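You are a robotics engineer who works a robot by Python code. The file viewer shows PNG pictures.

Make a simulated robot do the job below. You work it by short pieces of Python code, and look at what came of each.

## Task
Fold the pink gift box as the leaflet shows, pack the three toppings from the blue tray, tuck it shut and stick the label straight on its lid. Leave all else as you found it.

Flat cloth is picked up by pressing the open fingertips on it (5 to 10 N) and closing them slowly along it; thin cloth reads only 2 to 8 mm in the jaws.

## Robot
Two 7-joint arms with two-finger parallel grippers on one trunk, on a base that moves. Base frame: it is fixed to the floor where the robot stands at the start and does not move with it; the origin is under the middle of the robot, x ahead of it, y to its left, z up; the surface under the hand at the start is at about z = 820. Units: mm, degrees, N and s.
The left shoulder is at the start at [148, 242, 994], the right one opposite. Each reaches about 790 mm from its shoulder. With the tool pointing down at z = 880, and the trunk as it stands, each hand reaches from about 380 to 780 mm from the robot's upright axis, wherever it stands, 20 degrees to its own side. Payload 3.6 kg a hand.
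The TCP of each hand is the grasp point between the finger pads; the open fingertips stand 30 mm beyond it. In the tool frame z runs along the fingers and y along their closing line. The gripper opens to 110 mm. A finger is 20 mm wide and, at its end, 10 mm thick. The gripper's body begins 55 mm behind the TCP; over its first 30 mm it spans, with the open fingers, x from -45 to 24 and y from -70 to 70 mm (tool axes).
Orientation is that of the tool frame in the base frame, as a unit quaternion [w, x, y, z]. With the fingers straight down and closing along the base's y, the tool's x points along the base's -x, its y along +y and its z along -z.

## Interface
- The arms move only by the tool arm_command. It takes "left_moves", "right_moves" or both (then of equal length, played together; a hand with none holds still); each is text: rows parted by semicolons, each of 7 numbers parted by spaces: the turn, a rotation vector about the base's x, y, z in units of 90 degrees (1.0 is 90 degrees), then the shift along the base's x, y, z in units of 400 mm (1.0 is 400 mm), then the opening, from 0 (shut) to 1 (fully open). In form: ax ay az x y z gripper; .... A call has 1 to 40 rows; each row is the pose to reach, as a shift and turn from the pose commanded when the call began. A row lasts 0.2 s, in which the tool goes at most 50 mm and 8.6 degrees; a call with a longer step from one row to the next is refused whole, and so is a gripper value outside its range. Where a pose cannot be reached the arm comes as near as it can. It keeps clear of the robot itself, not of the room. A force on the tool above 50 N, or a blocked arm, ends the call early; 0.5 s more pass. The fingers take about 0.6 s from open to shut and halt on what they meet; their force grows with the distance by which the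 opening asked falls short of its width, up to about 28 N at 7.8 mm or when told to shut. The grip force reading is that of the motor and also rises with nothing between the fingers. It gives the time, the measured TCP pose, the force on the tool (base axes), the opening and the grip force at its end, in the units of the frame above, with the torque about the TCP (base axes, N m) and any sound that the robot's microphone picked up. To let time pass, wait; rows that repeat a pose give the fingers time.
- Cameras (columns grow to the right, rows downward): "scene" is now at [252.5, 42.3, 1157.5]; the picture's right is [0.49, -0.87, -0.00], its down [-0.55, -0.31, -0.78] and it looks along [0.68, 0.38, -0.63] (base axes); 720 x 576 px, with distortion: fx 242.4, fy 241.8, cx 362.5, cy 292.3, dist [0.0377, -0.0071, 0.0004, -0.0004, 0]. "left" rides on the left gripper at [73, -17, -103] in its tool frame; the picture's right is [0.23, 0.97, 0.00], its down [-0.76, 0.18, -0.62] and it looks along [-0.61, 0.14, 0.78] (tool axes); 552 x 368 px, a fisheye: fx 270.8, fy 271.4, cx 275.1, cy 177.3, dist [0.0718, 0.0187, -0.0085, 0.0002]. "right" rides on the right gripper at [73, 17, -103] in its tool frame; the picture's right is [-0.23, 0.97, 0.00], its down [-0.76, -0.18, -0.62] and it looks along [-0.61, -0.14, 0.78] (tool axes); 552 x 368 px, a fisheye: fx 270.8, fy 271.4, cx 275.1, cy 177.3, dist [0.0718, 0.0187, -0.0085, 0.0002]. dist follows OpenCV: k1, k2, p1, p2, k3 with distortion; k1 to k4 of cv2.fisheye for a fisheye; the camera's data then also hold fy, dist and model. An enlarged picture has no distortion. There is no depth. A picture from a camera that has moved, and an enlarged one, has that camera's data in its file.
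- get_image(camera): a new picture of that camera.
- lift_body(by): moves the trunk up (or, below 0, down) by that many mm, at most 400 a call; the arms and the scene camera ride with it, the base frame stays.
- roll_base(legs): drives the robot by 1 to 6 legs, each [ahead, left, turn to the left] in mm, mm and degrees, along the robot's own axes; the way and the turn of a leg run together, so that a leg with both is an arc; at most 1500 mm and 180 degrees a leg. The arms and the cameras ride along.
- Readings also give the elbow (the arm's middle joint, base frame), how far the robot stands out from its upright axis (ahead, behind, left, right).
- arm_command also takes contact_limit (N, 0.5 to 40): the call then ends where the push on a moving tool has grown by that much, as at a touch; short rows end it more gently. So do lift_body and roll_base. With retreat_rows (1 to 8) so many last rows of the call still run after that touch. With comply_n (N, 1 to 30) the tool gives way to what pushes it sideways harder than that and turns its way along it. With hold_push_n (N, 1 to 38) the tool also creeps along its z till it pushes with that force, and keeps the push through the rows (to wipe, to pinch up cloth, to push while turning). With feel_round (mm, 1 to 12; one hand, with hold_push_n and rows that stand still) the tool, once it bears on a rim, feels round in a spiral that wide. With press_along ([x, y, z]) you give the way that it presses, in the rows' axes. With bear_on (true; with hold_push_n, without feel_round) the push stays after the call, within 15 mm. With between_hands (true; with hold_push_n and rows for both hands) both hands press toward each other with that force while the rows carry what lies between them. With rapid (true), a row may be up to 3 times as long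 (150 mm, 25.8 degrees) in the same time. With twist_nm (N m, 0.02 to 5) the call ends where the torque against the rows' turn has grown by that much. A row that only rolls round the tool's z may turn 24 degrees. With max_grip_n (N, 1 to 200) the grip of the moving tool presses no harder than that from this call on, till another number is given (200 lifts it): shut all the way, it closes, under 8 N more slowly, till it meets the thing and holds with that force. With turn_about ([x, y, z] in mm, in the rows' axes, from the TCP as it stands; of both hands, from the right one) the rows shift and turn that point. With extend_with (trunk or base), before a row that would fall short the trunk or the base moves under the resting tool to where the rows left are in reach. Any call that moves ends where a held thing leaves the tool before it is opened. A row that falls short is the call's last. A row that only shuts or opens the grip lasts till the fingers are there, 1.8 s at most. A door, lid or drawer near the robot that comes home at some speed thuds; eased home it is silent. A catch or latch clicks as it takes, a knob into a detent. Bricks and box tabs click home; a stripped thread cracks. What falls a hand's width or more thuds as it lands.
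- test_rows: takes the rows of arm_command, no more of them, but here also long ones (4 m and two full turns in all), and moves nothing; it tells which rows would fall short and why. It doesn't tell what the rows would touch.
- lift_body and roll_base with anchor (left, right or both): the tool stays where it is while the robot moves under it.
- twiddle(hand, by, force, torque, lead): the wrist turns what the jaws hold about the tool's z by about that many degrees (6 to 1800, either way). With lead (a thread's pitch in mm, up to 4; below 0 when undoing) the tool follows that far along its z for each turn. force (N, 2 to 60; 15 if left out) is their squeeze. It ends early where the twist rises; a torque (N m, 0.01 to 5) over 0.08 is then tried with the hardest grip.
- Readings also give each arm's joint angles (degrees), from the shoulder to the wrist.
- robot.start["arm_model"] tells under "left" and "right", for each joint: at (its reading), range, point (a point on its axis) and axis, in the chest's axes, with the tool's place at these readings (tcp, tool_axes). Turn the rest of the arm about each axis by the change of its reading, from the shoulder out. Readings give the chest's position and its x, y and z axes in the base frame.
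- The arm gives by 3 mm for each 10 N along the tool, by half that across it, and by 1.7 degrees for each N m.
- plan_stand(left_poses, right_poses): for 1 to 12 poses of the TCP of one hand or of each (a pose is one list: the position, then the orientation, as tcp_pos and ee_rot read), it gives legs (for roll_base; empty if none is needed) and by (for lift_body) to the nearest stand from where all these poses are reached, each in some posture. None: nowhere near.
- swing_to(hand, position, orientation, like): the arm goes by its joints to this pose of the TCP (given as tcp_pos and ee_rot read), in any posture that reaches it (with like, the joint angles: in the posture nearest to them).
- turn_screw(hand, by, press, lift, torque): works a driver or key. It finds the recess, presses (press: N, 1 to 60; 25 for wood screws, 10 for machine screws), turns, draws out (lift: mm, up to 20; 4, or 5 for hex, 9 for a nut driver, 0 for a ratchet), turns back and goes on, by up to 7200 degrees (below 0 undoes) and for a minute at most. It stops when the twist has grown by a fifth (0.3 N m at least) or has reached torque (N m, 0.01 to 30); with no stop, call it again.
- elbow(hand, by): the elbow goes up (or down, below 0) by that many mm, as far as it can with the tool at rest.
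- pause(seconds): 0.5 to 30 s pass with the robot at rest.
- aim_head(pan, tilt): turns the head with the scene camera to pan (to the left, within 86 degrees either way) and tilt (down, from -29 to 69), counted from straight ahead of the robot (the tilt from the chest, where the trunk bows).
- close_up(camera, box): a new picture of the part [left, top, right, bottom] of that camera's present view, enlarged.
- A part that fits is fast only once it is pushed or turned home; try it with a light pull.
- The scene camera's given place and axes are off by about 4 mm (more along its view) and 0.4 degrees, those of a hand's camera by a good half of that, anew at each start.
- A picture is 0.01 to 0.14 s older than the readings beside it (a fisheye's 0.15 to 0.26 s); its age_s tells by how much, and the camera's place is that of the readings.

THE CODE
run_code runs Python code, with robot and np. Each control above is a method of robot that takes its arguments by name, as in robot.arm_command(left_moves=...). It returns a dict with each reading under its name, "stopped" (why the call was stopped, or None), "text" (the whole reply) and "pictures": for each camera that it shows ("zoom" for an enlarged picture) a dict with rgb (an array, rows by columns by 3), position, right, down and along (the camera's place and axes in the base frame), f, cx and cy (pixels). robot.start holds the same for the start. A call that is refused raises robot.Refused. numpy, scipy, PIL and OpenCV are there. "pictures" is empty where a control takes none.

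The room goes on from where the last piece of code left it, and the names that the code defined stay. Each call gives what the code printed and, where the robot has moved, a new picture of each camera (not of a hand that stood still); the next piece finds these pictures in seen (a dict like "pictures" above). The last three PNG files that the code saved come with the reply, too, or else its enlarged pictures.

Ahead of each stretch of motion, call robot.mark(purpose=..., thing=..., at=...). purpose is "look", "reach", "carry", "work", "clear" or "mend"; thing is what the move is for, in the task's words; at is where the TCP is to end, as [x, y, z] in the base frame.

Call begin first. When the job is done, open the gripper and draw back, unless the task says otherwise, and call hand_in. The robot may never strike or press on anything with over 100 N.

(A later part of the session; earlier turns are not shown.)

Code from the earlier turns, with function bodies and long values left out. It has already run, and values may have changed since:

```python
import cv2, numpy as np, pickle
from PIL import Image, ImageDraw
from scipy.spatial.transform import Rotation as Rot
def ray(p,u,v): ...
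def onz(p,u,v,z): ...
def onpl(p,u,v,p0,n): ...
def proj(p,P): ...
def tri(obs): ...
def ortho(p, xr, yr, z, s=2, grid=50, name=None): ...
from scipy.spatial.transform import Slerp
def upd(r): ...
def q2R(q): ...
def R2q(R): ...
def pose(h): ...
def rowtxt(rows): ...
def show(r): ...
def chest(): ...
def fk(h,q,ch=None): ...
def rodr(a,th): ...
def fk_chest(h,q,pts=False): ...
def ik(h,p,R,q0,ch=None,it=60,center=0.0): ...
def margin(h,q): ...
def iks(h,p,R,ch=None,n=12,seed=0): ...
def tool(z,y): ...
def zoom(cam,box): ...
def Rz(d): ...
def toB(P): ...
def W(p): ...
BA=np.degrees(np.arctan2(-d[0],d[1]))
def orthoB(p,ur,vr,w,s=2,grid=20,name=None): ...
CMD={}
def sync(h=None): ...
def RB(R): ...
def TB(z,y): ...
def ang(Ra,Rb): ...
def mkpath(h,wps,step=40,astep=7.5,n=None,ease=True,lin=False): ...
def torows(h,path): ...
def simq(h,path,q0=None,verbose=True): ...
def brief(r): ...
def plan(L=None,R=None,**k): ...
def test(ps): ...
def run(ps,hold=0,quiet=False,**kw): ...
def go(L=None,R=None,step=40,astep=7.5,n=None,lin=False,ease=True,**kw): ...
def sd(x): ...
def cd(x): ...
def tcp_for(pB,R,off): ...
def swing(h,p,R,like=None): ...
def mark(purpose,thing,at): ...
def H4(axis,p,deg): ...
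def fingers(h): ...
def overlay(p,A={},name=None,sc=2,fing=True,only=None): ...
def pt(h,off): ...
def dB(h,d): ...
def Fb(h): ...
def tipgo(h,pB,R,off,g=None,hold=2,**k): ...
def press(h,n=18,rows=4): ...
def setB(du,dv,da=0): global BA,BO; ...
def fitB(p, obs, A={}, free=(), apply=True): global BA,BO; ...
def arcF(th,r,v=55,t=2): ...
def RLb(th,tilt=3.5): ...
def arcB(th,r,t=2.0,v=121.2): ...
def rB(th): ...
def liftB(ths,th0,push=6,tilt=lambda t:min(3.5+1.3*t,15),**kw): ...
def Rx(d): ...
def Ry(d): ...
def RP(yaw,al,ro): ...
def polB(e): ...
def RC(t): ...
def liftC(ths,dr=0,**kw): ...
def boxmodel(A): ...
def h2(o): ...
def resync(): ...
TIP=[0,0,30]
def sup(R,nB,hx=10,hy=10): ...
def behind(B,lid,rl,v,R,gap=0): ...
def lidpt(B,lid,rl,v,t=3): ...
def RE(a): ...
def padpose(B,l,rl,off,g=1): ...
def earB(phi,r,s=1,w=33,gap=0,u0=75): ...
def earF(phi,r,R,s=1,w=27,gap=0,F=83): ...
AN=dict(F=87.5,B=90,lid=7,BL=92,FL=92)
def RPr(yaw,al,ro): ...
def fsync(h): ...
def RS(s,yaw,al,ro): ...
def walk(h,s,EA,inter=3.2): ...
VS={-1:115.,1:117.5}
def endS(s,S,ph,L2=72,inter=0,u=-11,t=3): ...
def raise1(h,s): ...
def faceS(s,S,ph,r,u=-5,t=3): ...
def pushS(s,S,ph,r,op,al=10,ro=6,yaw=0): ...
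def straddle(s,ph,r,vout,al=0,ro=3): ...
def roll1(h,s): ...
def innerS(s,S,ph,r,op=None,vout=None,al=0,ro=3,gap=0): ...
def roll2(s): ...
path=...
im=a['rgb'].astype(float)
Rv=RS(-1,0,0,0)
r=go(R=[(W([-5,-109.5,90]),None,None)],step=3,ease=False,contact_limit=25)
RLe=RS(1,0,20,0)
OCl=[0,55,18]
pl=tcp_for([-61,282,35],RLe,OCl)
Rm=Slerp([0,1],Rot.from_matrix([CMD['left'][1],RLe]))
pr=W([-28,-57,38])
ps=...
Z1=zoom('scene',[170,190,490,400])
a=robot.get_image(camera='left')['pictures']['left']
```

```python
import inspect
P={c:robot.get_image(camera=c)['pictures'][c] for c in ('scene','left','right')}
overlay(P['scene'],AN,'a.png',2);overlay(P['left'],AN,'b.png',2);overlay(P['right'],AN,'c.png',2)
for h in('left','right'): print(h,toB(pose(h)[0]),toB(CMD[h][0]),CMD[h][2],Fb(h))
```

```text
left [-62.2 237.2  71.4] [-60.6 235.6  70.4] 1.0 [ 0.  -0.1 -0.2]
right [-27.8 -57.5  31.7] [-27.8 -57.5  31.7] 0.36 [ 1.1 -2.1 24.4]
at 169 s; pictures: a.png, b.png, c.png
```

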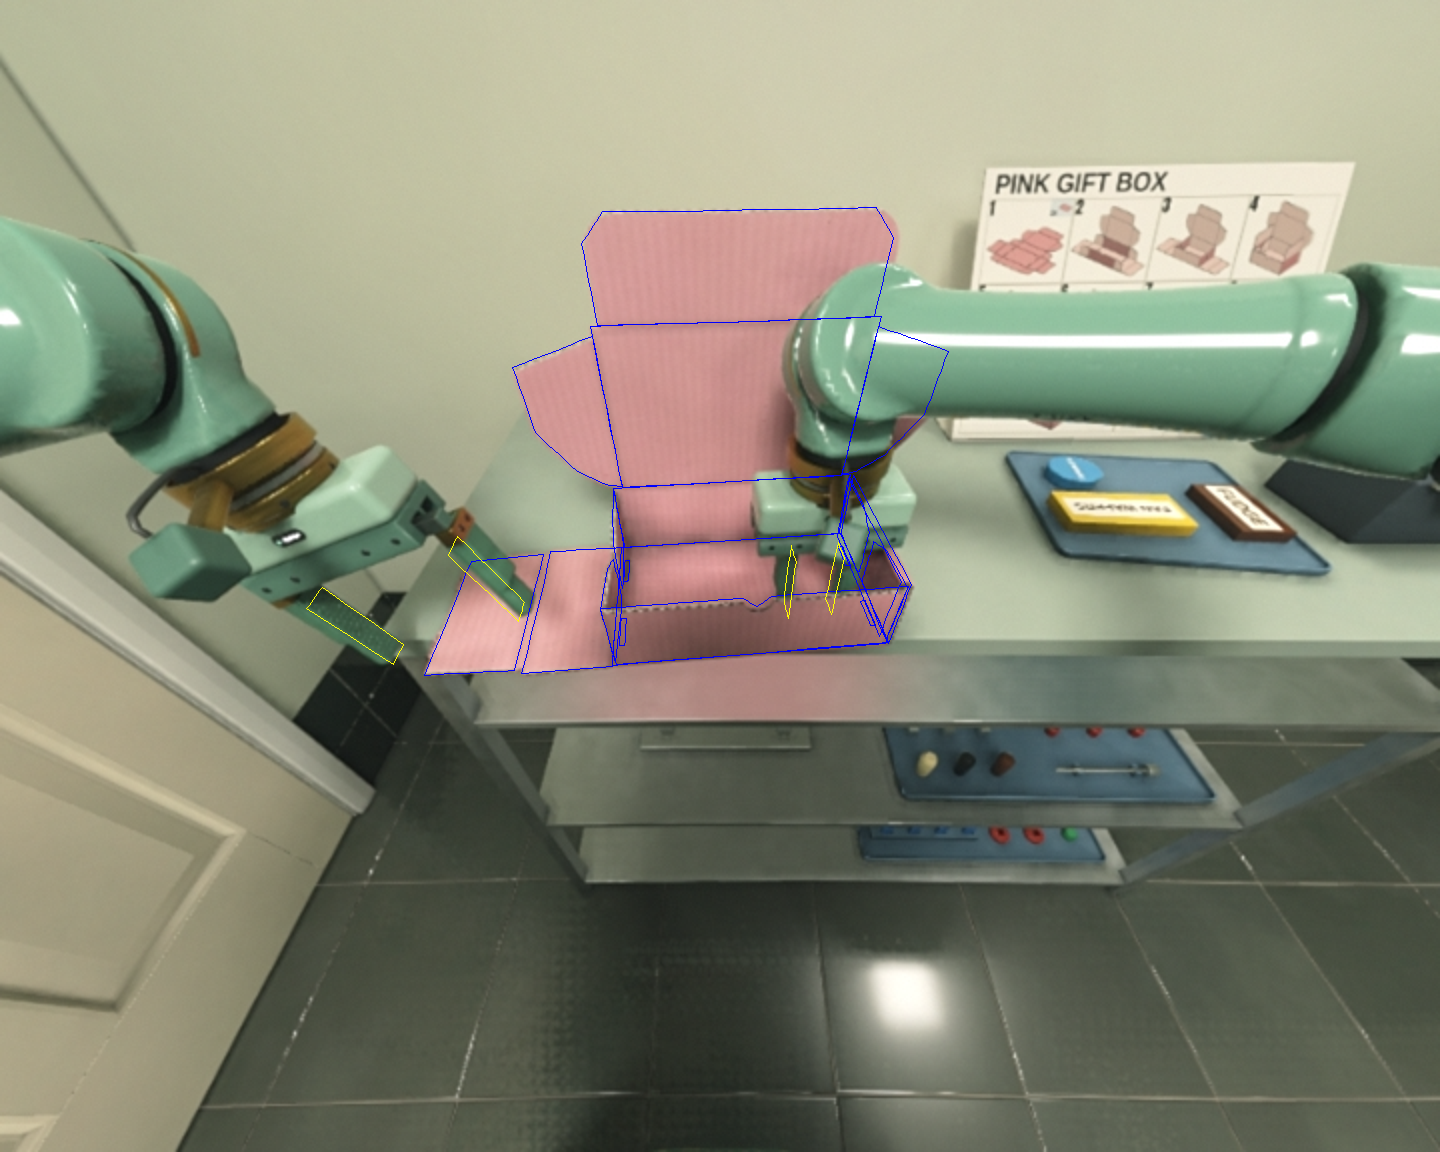

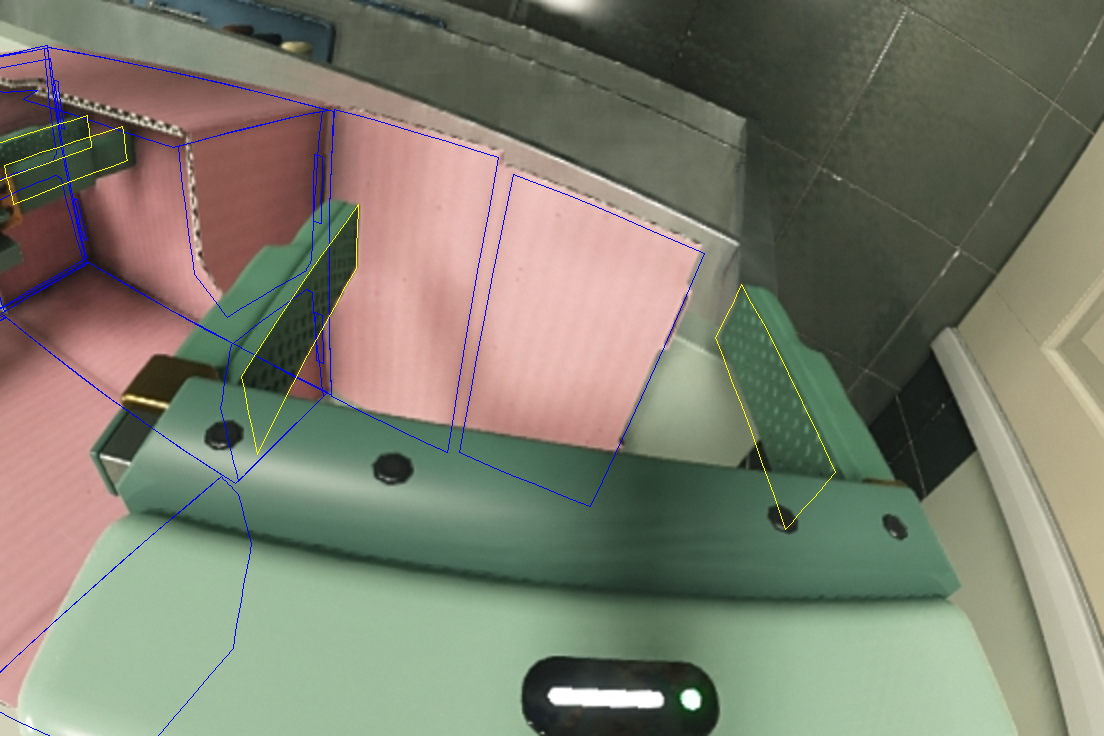

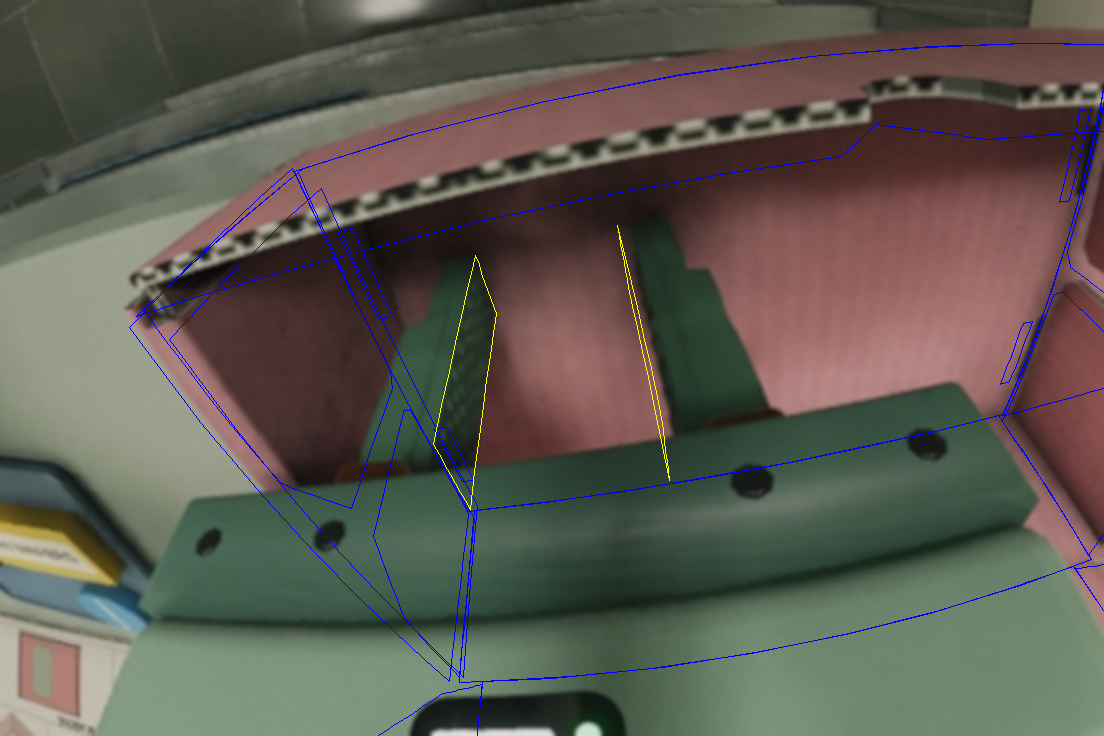

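```python
print(OCl, pt('left',OCl))
p1=tcp_for([-60,274,1.5],RLe,OCl)
mark('reach','pink gift box (left side flap)',tcp_for([-60,265,1.5],RLe,OCl))
r=go(L=[(p1,RLe,1)],step=20,hold=1,quiet=True);print(pt('left',OCl),Fb('left'),r['stopped'])
r=go(L=[(tcp_for([-60,260,1.5],RLe,OCl),RLe,1)],step=2.0,ease=False,contact_limit=1.2,quiet=True);print(pt('left',OCl),Fb('left'),r['stopped']);brief(r)
```

```text
[0, 55, 18] [-62.5 282.7  35.5]
[-60.7 275.4   1.1] [-0.1 -1.   0. ] None
[-60.9 266.7   1.7] [0.3 0.  0.3] stopped in row 7 (left hand): the force on the tool changed by as much as was asked; the commanded pose now lies on the row's line, as far along as the tool got
t 172.3 stopped: stopped in row 7 (left hand): the force on the tool changed by as much as was asked; the commanded pose now lies on the row's line, as far along as the tool got
  left B [-60.9 221.   37.2] cmdB [-60.9 221.   37.2] rotErr 0.0 F [0.3 0.  0.3] T [-20. -11.   0.] op 109.8 gf 0.1 q [113, 60, -86, 121, 130, -92, 93]
  right B [-27.8 -57.5  31.7] cmdB [-27.8 -57.5  31.7] rotErr 0.0 F [ 0.6 -2.9 24.8] T [70.  3. 50.] op 40.0 gf 0.1 q [124, 23, -99, 96, 134, -103, 97]
  >> left joints allow a turn about the tool's z of: [310.0, -110.0]
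  >> stopped in row 7 (left hand): the force on the tool changed by as much as was asked; the commanded pose now lies on the row's line, as far along as the tool got
at 172 s; pictures: scene, left
```

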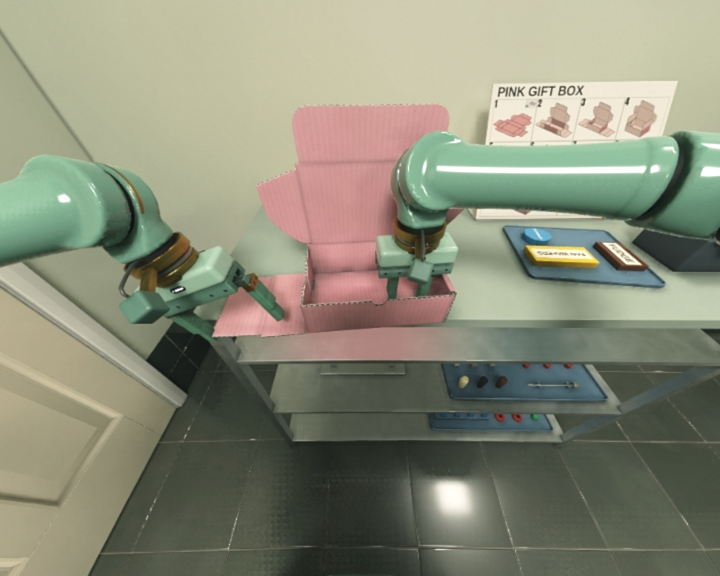

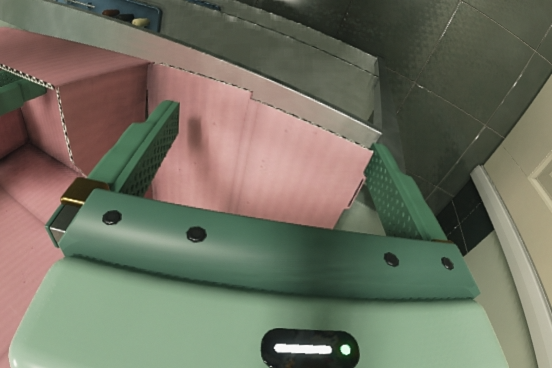

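```python
z=zoom('left',[310,110,450,240]);overlay(z,AN,'a.png',1)
z2=zoom('scene',[170,280,270,360]);overlay(z2,AN,'b.png',1)
```

```text
at 172 s; pictures: a.png, b.png
```

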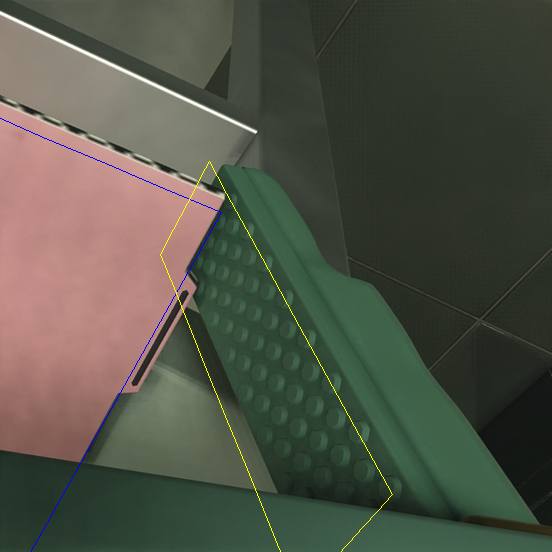

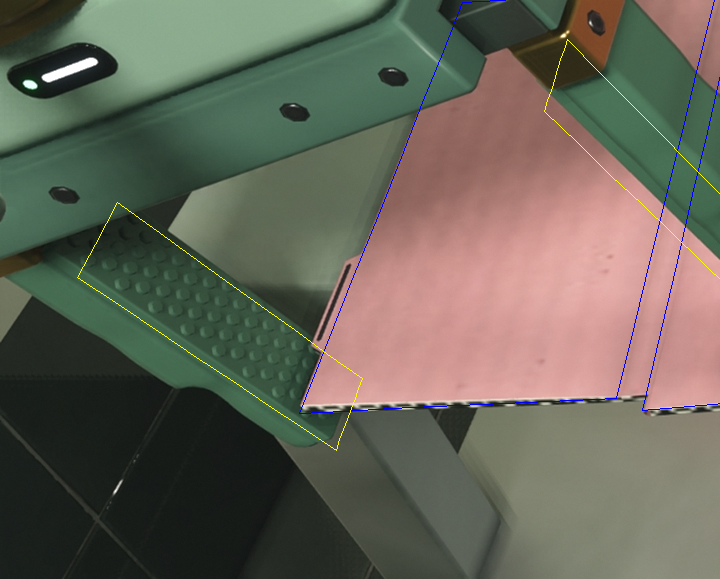

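```python
VS[1]=116.5
OC2=[0,55,18.5]
seq=[(1,9,20),(1.5,17,20),(5,23,20),(10,28,20),(17,31,20),(25,33,17),(33,33,14),(41,33,10)]
path=[(tcp_for(endS(1,S,ph,inter=1.5,u=-60,t=2),RS(1,0,a,0),OC2),RS(1,0,a,0),1) for S,ph,a in seq]
print([np.round(endS(1,S,ph,inter=1.5,u=-60,t=2),1).tolist() for S,ph,a in seq])
test({'left':path})
mark('work','pink gift box (raise the left side wall)',path[-1][0])
r=run({'left':path},hold=1,quiet=True);print(pt('left',OC2),Fb('left'),Fb('right'),r['stopped'])
```

```text
[[-60.0, 260.2, 14.7], [-60.0, 257.9, 25.6], [-60.0, 253.3, 41.1], [-60.0, 246.0, 58.0], [-60.0, 235.7, 76.0], [-60.0, 222.3, 93.3], [-60.0, 208.7, 107.1], [-60.0, 193.3, 119.0]]
left sim: err 0.0 minmargin 16 jump 5 [ 132.   38.  -87.  108.  148. -109.  113.] elbow [-146.  445.  275.]
8 rows: every row is in reach
[-61.2 193.2 120. ] [-0.3  1.4  0.9] [ 0.6 -3.  25.2] None
at 175 s; pictures: scene, left
```

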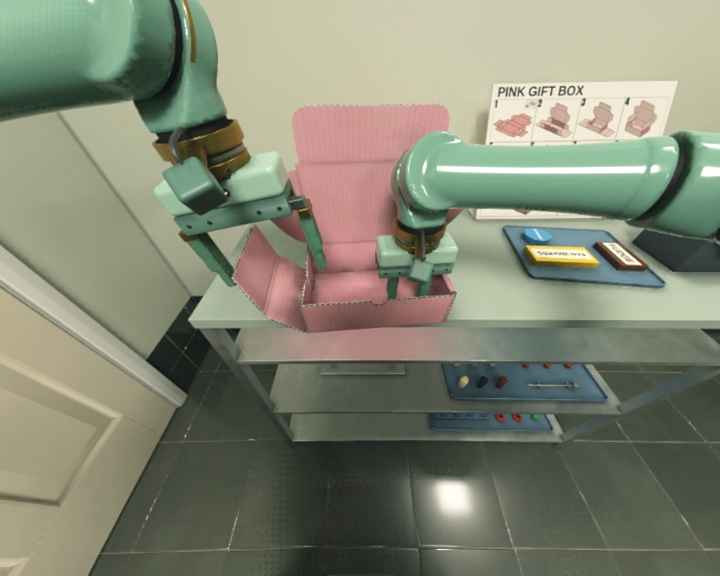

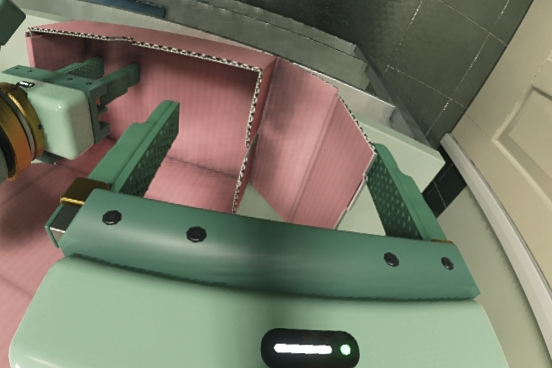

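```python
def pushL(S,ph,r,op,al,u=-60):
    R=RS(1,0,al,0);a=S+ph
    # contact corner: inner edge of the tip first, outer edge once the panel is past square to the finger
    k=np.clip((a+al-165)/30,0,1)
    return (tcp_for(faceS(1,S,ph,r,u=u,t=2.5),R,[0,op/2+10*k,30]),R,op/110)
seq=[(50,34,60,110,9),(60,35,60,110,9),(70,36,60,110,9),(80,37,60,100,10),(89,40,60,80,12),(90,52,60,55,16),(90,65,60,30,20),(90,78,60,10,23),(90,92,60,10,25)]
path=[pushL(*q) for q in seq]
for p,R,g in path:
    print(toB(p), 'palm inner corner',toB(p+R@np.array([0,-70,-55])),'inner tip',toB(p+R@np.array([0,-g*55-10,30])))
print(toB(CMD['left'][0]))
test({'left':path})
```

```text
[-60.  124.4 161.8] palm inner corner [-60.   63.9 227.1] inner tip [-60.   55.6 142.3]
[-60.  101.5 169.9] palm inner corner [-60.   41.  235.2] inner tip [-60.   32.6 150.5]
[-60.   77.6 173.8] palm inner corner [-60.   17.1 239. ] inner tip [-60.    8.7 154.3]
[-60.   59.  173.2] palm inner corner [-60.   -0.4 239.5] inner tip [-60.   -5.3 154. ]
[-60.   46.9 167. ] palm inner corner [-60.  -10.1 235.3] inner tip [-60.   -8.2 148. ]
[-60.   49.7 156.2] palm inner corner [-60.   -2.4 228.3] inner tip [-60.    5.4 137.7]
[-60.   52.7 142.6] palm inner corner [-60.    5.8 218.2] inner tip [-60.   19.  122.9]
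[-60.   53.4 127.9] palm inner corner [-60.   10.4 205.9] inner tip [-60.   27.9 106.2]
[-60.   50.9 113.4] palm inner corner [-60.   10.7 192.9] inner tip [-60.   24.6  92.6]
[-60.  142.3 146.7]
left sim: err 0.0 minmargin 13 jump 5 [117.  31. -78. 108. 130. -93. 112.] elbow [-115.  407.  218.]
9 rows: every row is in reach
at 175 s; pictures: scene
```

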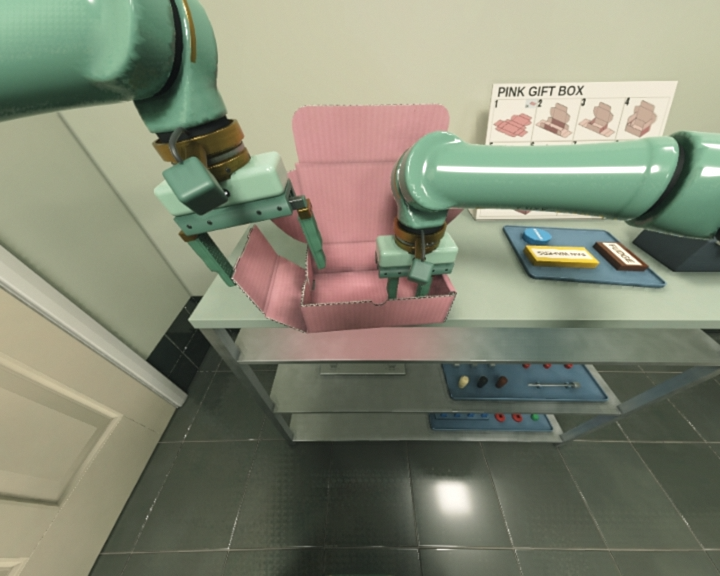

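```python
seq=[(50,34,60,92,11),(60,35,60,68,13),(70,36,60,48,16),(80,37,60,34,18),(89,40,60,28,20),(90,52,60,24,21),(90,65,60,18,22),(90,78,60,12,24),(90,91,60,6,25)]
path=[pushL(*q) for q in seq]
for p,R,g in path:
    print(toB(p), 'palm inner corner',toB(p+R@np.array([0,-70,-55])),'inner tip',toB(p+R@np.array([0,-g*55-10,30])))
test({'left':path})
mark('work','pink gift box (left side wall up, roll its inner panel)',path[-1][0])
r=run({'left':path},hold=1)
```

```text
[-60.  134.6 161.8] palm inner corner [-60.   76.4 229.1] inner tip [-60.  74. 143.]
[-60.  124.8 168.6] palm inner corner [-60.   69.  237.9] inner tip [-60.   75.2 149.2]
[-60.  112.4 171. ] palm inner corner [-60.   60.3 243.1] inner tip [-60.   71.5 151.5]
[-60.   96.1 168.7] palm inner corner [-60.   46.6 242.7] inner tip [-60.   61.2 148.5]
[-60.   76.9 162.3] palm inner corner [-60.   30.  237.9] inner tip [-60.   44.1 142.3]
[-60.   67.5 152.1] palm inner corner [-60.   21.8 228.5] inner tip [-60.   36.2 131.9]
[-60.   58.9 140.8] palm inner corner [-60.   14.6 218. ] inner tip [-60.   30.  120.1]
[-60.   52.7 128.5] palm inner corner [-60.   11.2 207.2] inner tip [-60.   25.9 107.6]
[-60.   52.7 113.7] palm inner corner [-60.   12.5 193.1] inner tip [-60.   28.3  92. ]
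left sim: err 0.0 minmargin 14 jump 4 [118.  31. -79. 108. 131. -92. 112.] elbow [-115.  409.  219.]
9 rows: every row is in reach
t 176.8 stopped: None
  left B [-60.3  52.3 113.8] cmdB [-60.   52.7 113.7] rotErr 0.5 F [0.7 0.2 1.4] T [ 10. -10.   0.] op 5.8 gf 0.1 q [122, 32, -84, 109, 131, -87, 109]
  right B [-28.6 -57.5  33.2] cmdB [-27.8 -57.5  31.7] rotErr 0.1 F [-1.7 -1.6 24.6] T [17. 71. 40.] op 38.8 gf 0.0 q [124, 23, -99, 96, 134, -103, 97]
  >> left joints allow a turn about the tool's z of: [330.0, -100.0]
at 177 s; pictures: scene, left
```

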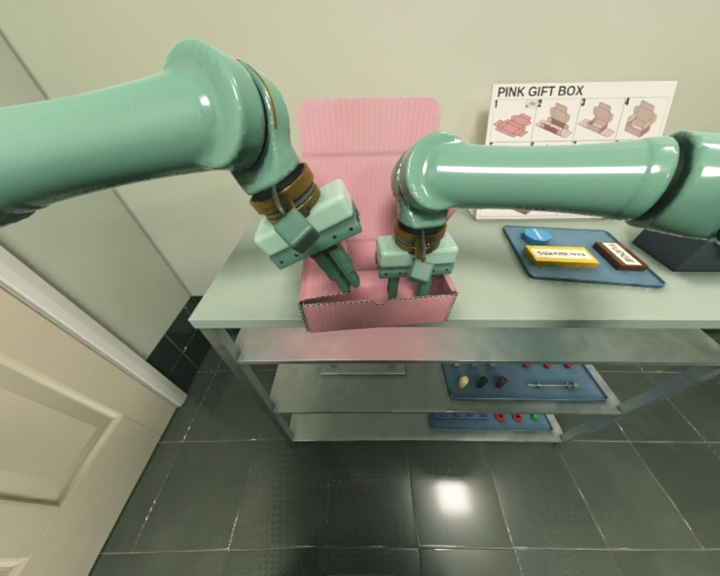

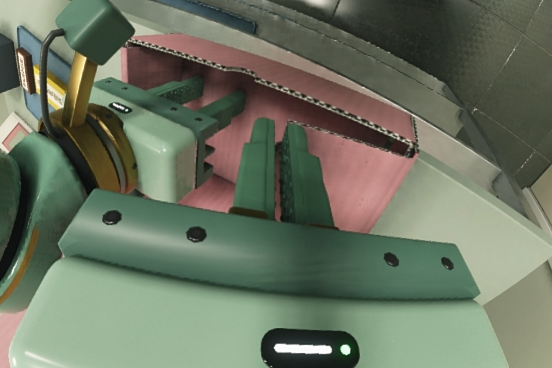

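```python
AN.update(SL=90,TL=45,IL=46)
z=zoom('scene',[240,80,480,350]);overlay(z,AN,'a.png',2)
Image.fromarray(z['rgb']).resize((z['rgb'].shape[1]*2,z['rgb'].shape[0]*2),Image.BICUBIC).save('b.png')
z2=zoom('left',[230,60,450,230]);Image.fromarray(z2['rgb']).resize((z2['rgb'].shape[1]*2,z2['rgb'].shape[0]*2),Image.BICUBIC).save('c.png')
print(r['text'])
```

```text
time_s: 176.8
left_tcp_pos: [487.8, 387.1, 933.8]
left_ee_rot: [-0.003, 0.023, 0.975, -0.22]
left_force: [0.7, 0.2, 1.4]
left_ft_torque: [0.01, -0.01, 0.0]
left_opening: 5.8
left_gripper_force: 0.1
left_joint angles: [121.8, 32.0, -83.5, 108.6, 131.3, -87.2, 109.1]
left_elbow: [447.2, 751.0, 1056.7]
right_tcp_pos: [514.5, 276.0, 853.2]
right_ee_rot: [0.0, 0.019, 1.0, -0.001]
right_force: [-1.8, -1.5, 24.6]
right_still pressing with: 26
right_ft_torque: [0.02, 0.07, 0.04]
right_opening: 38.8
right_gripper_force: 0.0
right_joint angles: [123.7, 23.4, -99.1, 96.0, 133.6, -102.7, 97.1]
right_elbow: [356.2, 34.3, 1061.5]
left joints allow a turn about the tool's z of: [330.0, -100.0]
trunk travel left (down, up): [-119.0, 644.0]
robot x, y, heading: [-26.6, 431.7, -8.1]
stands out: [610.0, 325.0, 445.0, 403.0]
chest position: [100.5, 413.5, 1005.7]
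chest axes: [[0.9264, -0.1349, -0.3517], [0.144, 0.9896, -0.0001], [0.348, -0.0506, 0.9361]]
head pan, tilt: [-0.1, 45.0]
at 177 s; pictures: a.png, b.png, c.png
```

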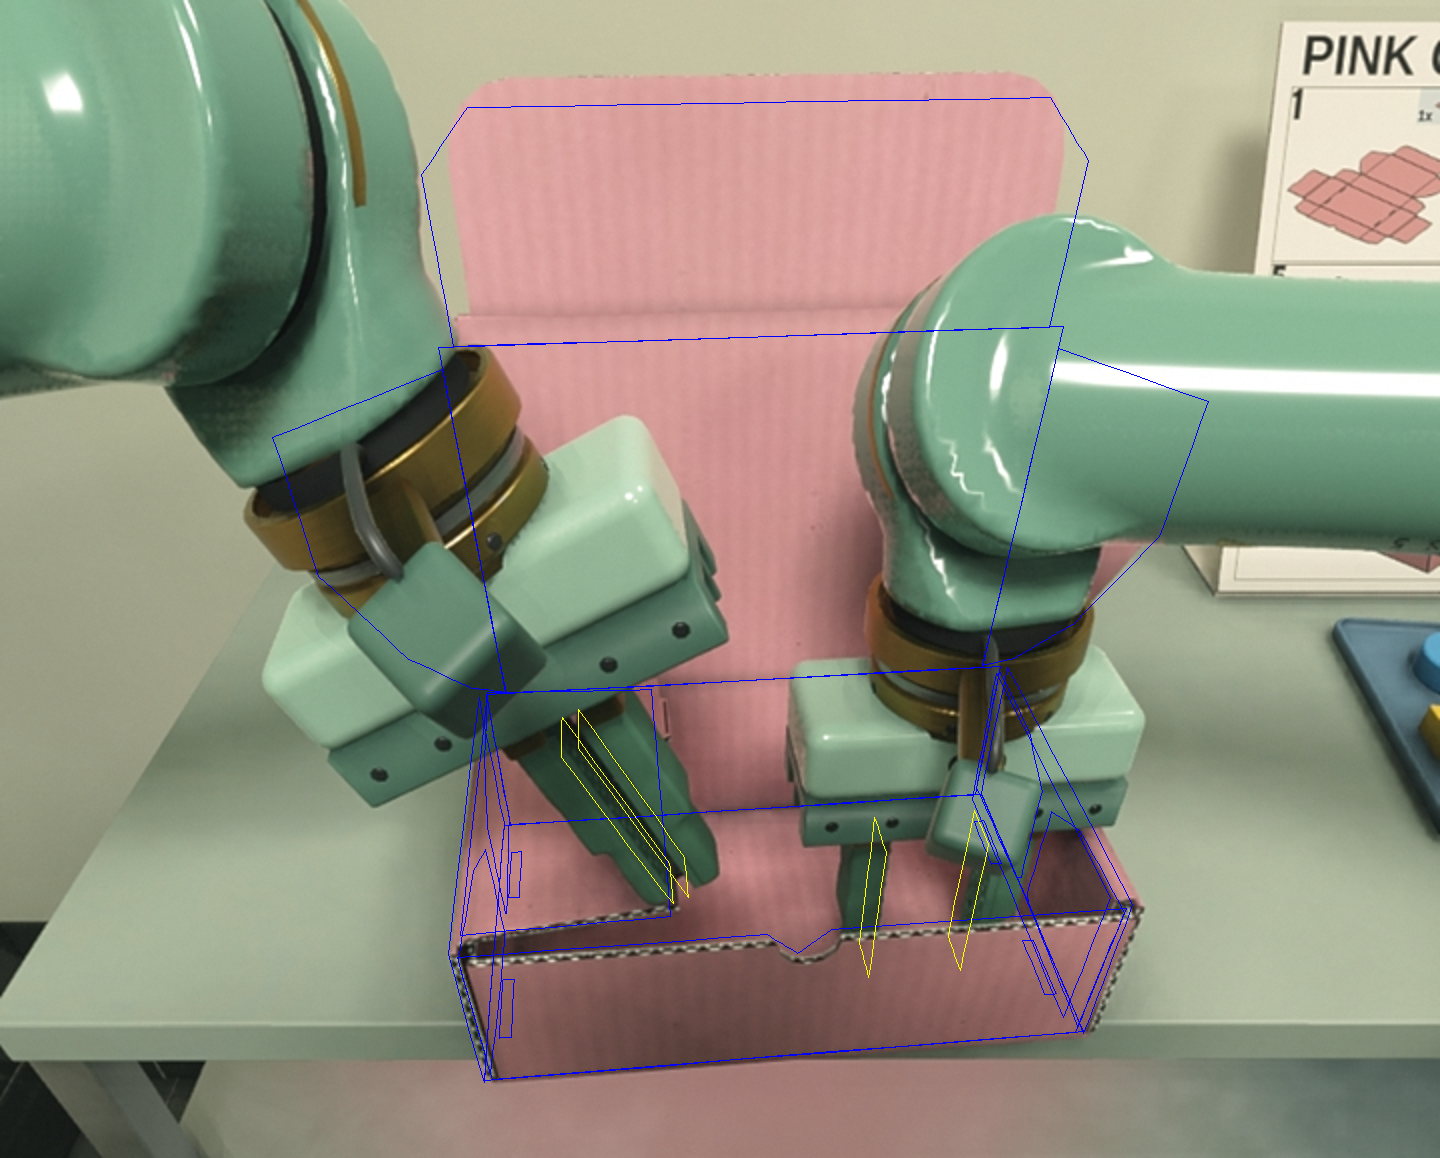

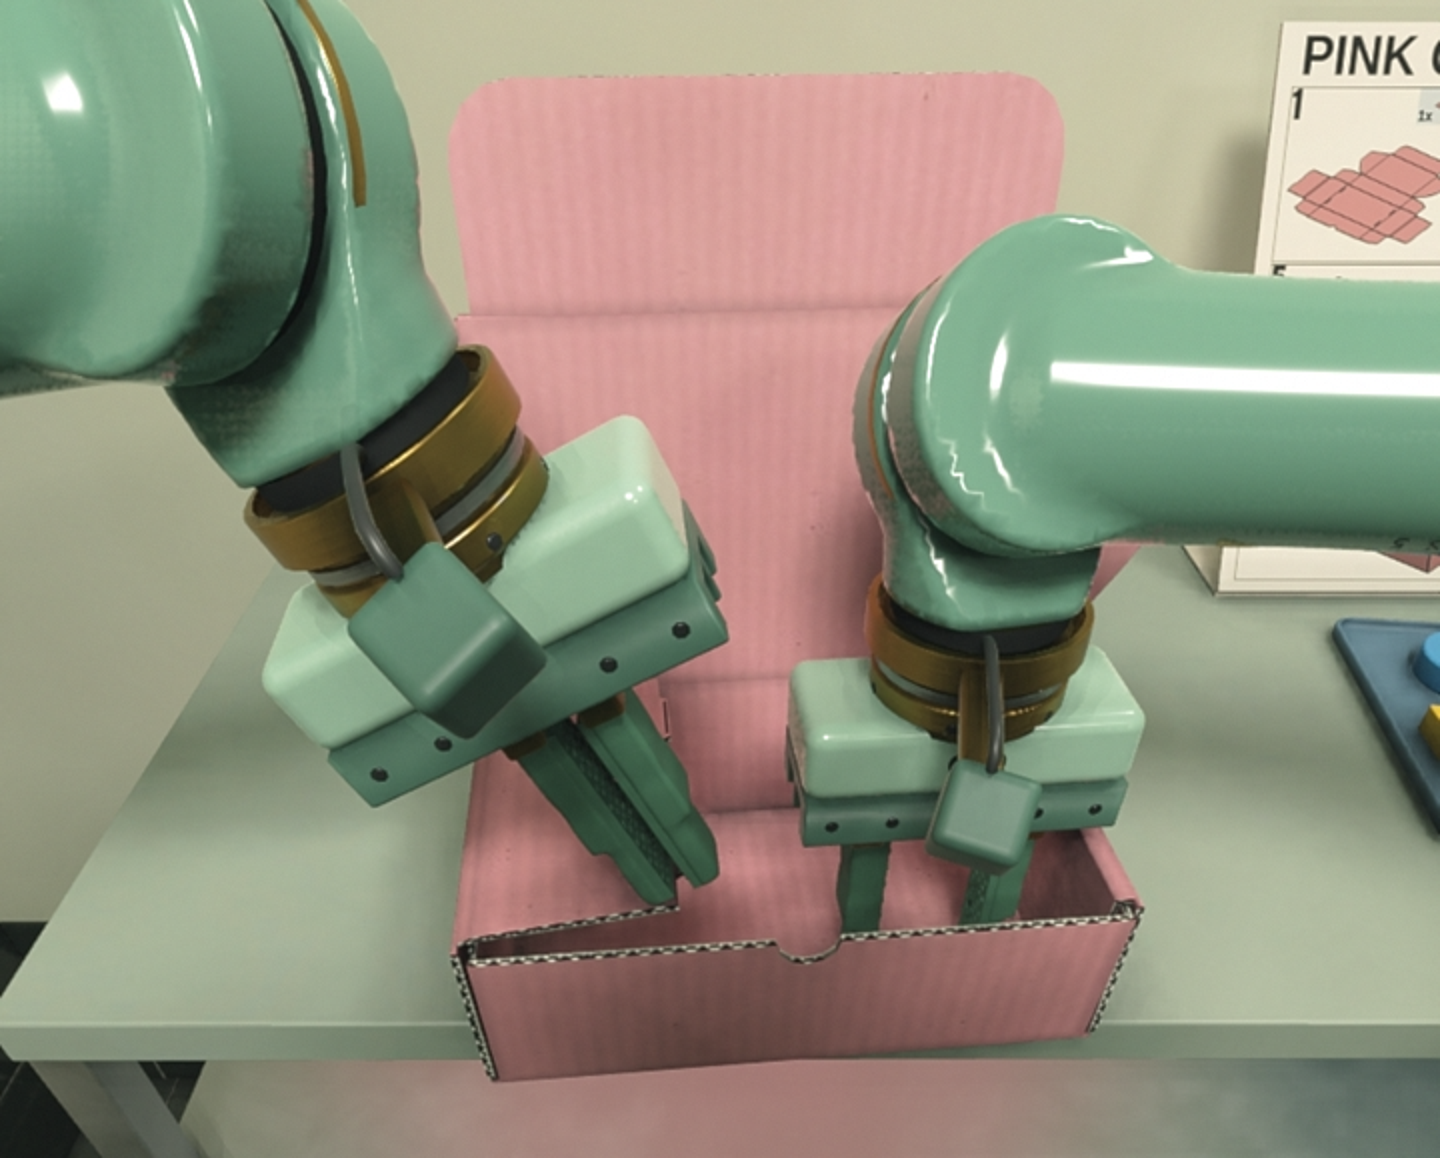

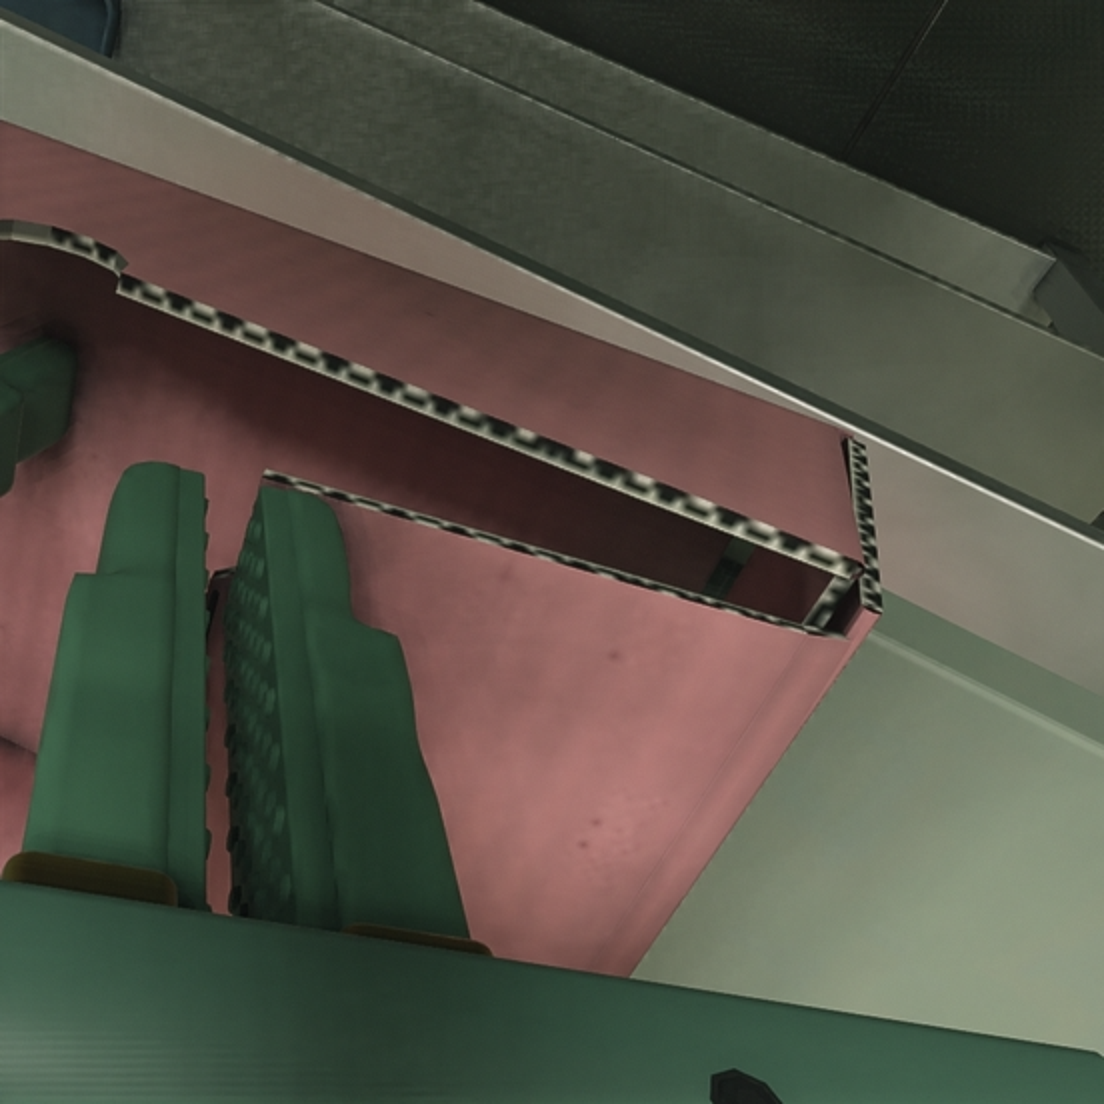

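```python
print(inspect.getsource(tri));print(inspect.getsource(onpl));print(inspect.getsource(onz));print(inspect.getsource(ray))
def triB(*obs): 
    A=np.zeros((3,3));b=np.zeros(3);ls=[]
    for p,uv in obs:
        d=np.array(ray(p,*uv)) if len(inspect.signature(ray).parameters)==3 else np.array(ray(p,uv))
        d=d.ravel()/np.linalg.norm(d);o=np.array(p['position'],float);M=np.eye(3)-np.outer(d,d);A+=M;b+=M@o;ls.append((o,M))
    X=np.linalg.solve(A,b);return toB(X),[round(float(np.linalg.norm(M@(X-o))),1) for o,M in ls]
print('S top front',triB((z,(455/2,953/2)),(z2,(877/2,610/2))))
print('S bottom front',triB((z,(489/2,1077/2)),(z2,(860/2,440/2))))
print('F top left',triB((z,(472/2,962/2)),(z2,(857/2,578/2))))
print('I end front',triB((z,(678/2,907/2)),(z2,(264/2,475/2))))
print('notch L',triB((z,(779/2,943/2)),(z2,(120/2,283/2))))
```

```text
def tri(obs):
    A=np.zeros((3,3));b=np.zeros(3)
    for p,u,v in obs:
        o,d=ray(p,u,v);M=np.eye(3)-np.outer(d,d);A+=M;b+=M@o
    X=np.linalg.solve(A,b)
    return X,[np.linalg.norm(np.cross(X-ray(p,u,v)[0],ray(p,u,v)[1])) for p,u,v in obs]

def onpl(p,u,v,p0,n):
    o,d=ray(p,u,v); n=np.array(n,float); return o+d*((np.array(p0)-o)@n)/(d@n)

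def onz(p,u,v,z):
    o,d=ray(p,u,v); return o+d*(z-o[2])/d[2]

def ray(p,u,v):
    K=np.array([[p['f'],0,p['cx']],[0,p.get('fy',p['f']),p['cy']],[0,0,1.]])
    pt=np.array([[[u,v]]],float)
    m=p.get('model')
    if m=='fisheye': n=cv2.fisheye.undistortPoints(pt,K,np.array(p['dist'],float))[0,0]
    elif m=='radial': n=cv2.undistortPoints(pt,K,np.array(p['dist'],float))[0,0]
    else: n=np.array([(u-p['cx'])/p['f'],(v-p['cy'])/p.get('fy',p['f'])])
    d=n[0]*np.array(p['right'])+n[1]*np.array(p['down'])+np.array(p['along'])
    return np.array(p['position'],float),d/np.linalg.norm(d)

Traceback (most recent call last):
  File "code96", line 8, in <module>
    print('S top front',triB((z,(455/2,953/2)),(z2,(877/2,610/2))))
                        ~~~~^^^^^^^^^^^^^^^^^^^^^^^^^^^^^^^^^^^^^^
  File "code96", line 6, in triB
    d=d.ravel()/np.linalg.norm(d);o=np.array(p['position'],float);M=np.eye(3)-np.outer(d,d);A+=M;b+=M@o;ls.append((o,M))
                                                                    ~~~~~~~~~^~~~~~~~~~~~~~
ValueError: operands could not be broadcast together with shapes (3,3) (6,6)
at 177 s; pictures: none, as the robot has not moved
```

```python
def triB(*obs):
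    X,e=tri([(p,uv[0],uv[1]) for p,uv in obs]);return toB(X),np.round(e,1).tolist()
def onB(p,uv,ax,val):
    n=np.zeros(3);n[ax]=1;return toB(onpl(p,uv[0],uv[1],W(n*val),Rz(BA)@n))
print('S top front',triB((z,(455/2,953/2)),(z2,(877/2,610/2))))
print('S bottom front',triB((z,(489/2,1077/2)),(z2,(860/2,440/2))))
print('F top left',triB((z,(472/2,962/2)),(z2,(857/2,578/2))))
print('I end front',triB((z,(678/2,907/2)),(z2,(264/2,475/2))))
print('notch L',triB((z,(779/2,943/2)),(z2,(120/2,283/2))))
print('S top',onB(z2,(877/2,610/2),2,72),'S bot',onB(z2,(860/2,440/2),2,2),'Ftop',onB(z2,(857/2,578/2),2,71),onB(z2,(120/2,283/2),2,71))
print('strip',onB(z2,(877/2,610/2),2,73),onB(z2,(628/2,975/2),2,73))
```

```text
S top front (array([-85.1, 112.8,  84.9]), [0.2, 0.2])
S bottom front (array([-81.1, 113.8,  12.8]), [0.2, 0.2])
F top left (array([-86.2, 109. ,  81.5]), [1.2, 1.2])
I end front (array([-68. ,  41.5,  80.1]), [1.7, 1.7])
notch L (array([-78.8,   9.1,  68.1]), [3.4, 3.4])
S top [-80.1 116.1  72. ] S bot [-78.2 115.8   2. ] Ftop [-82.3 112.5  71. ] [-81.9  13.9  71. ]
strip [-80.5 115.9  73. ] [-14.6 116.7  73. ]
at 177 s; pictures: none, as the robot has not moved
```

```python
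VS[1]=116.0
pr=roll2(1)
def innerAt(v,w,op,al,u,ro=0):
    R=RS(1,0,al,ro);return (tcp_for([u,v,w],R,[0,-(op/2+4.5),30]),R,op/110)
print(pt('left',[0,-7.5,30]), toB(pr[0][0]+pr[0][1]@np.array([0,-49.5,30])))
wps=[innerAt(44,120,8,22,-60),innerAt(80,148,30,17,-52),innerAt(135,150,70,9,-25,2),innerAt(160,134,90,4,-6,3)]
ps=plan(L=wps,step=38);test(ps)
mark('reach','pink gift box (left inner panel)',wps[-1][0])
r=run(ps,hold=1)
```

```text
[-60.2  32.6  89.9] [ -5.  147.8 126. ]
left sim: err 0.0 minmargin 12 jump 7 [ 135.   43.  -91.  100.  150. -120.  105.] elbow [-161.  466.  281.]
6 rows: every row is in reach
t 179.4 stopped: None
  left B [ -7.4 211.9 159.6] cmdB [ -7.6 211.5 160.4] rotErr 0.5 F [-0.1 -1.3 -0.2] T [ 31. -29.  60.] op 89.6 gf 0.0 q [136, 43, -93, 100, 150, -118, 104]
  right B [-28.5 -57.4  33.2] cmdB [-27.8 -57.5  31.7] rotErr 0.1 F [-1.6 -0.9 25.8] T [38. 52. 50.] op 38.8 gf 0.1 q [124, 23, -99, 96, 134, -103, 97]
  >> left joints allow a turn about the tool's z of: [310.0, -100.0]
at 179 s; pictures: scene, left
```

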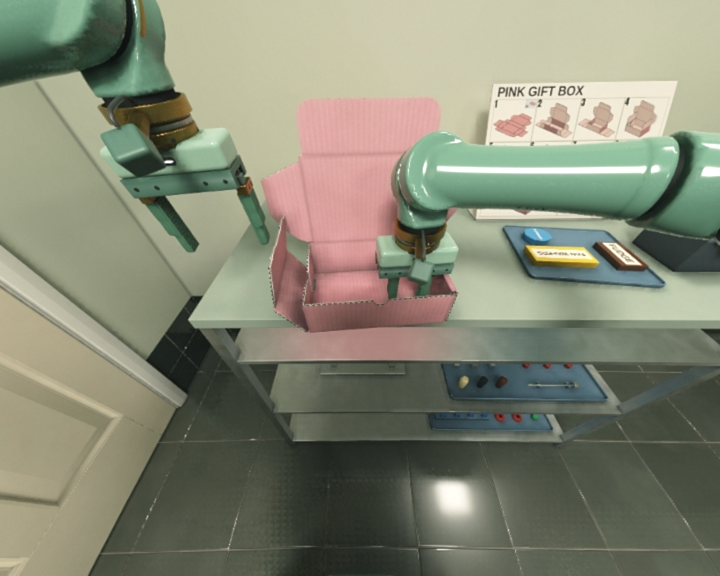

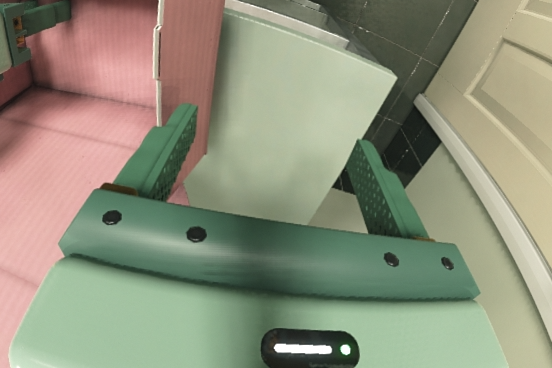

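```python
AN.update(SL=55,TL=29,IL=29,lid=0)
z=zoom('scene',[230,150,370,345]);overlay(z,AN,'a.png',2,only=['SL','IL','FL','BL','WL'])
Image.fromarray(z['rgb']).resize((z['rgb'].shape[1]*2,z['rgb'].shape[0]*2),Image.BICUBIC).save('b.png')
for p,R,g in pr: print(toB(p),round(g*110),'palm inner',toB(p+R@np.array([0,-70,-55])),'inner tip',toB(p+R@np.array([0,-g*55-10,30])))
```

```text
[ -6.6 198.8 153.4] 90 palm inner [ -9.4 131.8 211.9] inner tip [ -5.  142.3 126.3]
[ -6.6 180.5 152. ] 90 palm inner [ -9.4 113.4 210.5] inner tip [ -5. 124. 125.]
[ -6.6 160.3 150.7] 90 palm inner [ -9.4  93.3 209.2] inner tip [ -5.  103.8 123.7]
[ -6.6 140.2 145.2] 90 palm inner [ -9.4  73.1 203.7] inner tip [ -5.   83.7 118.1]
[ -6.6 120.7 136. ] 90 palm inner [ -9.4  52.6 193.4] inner tip [ -5.   64.7 108. ]
[ -6.6 105.4 122.9] 90 palm inner [ -9.4  36.3 179. ] inner tip [-5.  49.9 93.9]
[ -6.6 101.8 111.6] 88 palm inner [ -9.4  31.8 166.5] inner tip [-5.  47.8 81.6]
[ -6.6  99.9 100.8] 84 palm inner [ -9.4  29.9 155.8] inner tip [-5.  47.9 70.9]
[-6.6 95.9 90.3] 72 palm inner [ -9.4  25.9 145.2] inner tip [-5.  49.8 60.3]
[-6.6 94.8 80.2] 62 palm inner [ -9.4  24.8 135.1] inner tip [-5.  53.6 50.2]
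[-6.6 96.1 70.8] 54 palm inner [ -9.4  26.1 125.7] inner tip [-5.  59.1 40.8]
[-6.6 98.8 63.2] 46 palm inner [ -9.4  28.8 118.2] inner tip [-5.  65.6 33.3]
at 179 s; pictures: a.png, b.png
```

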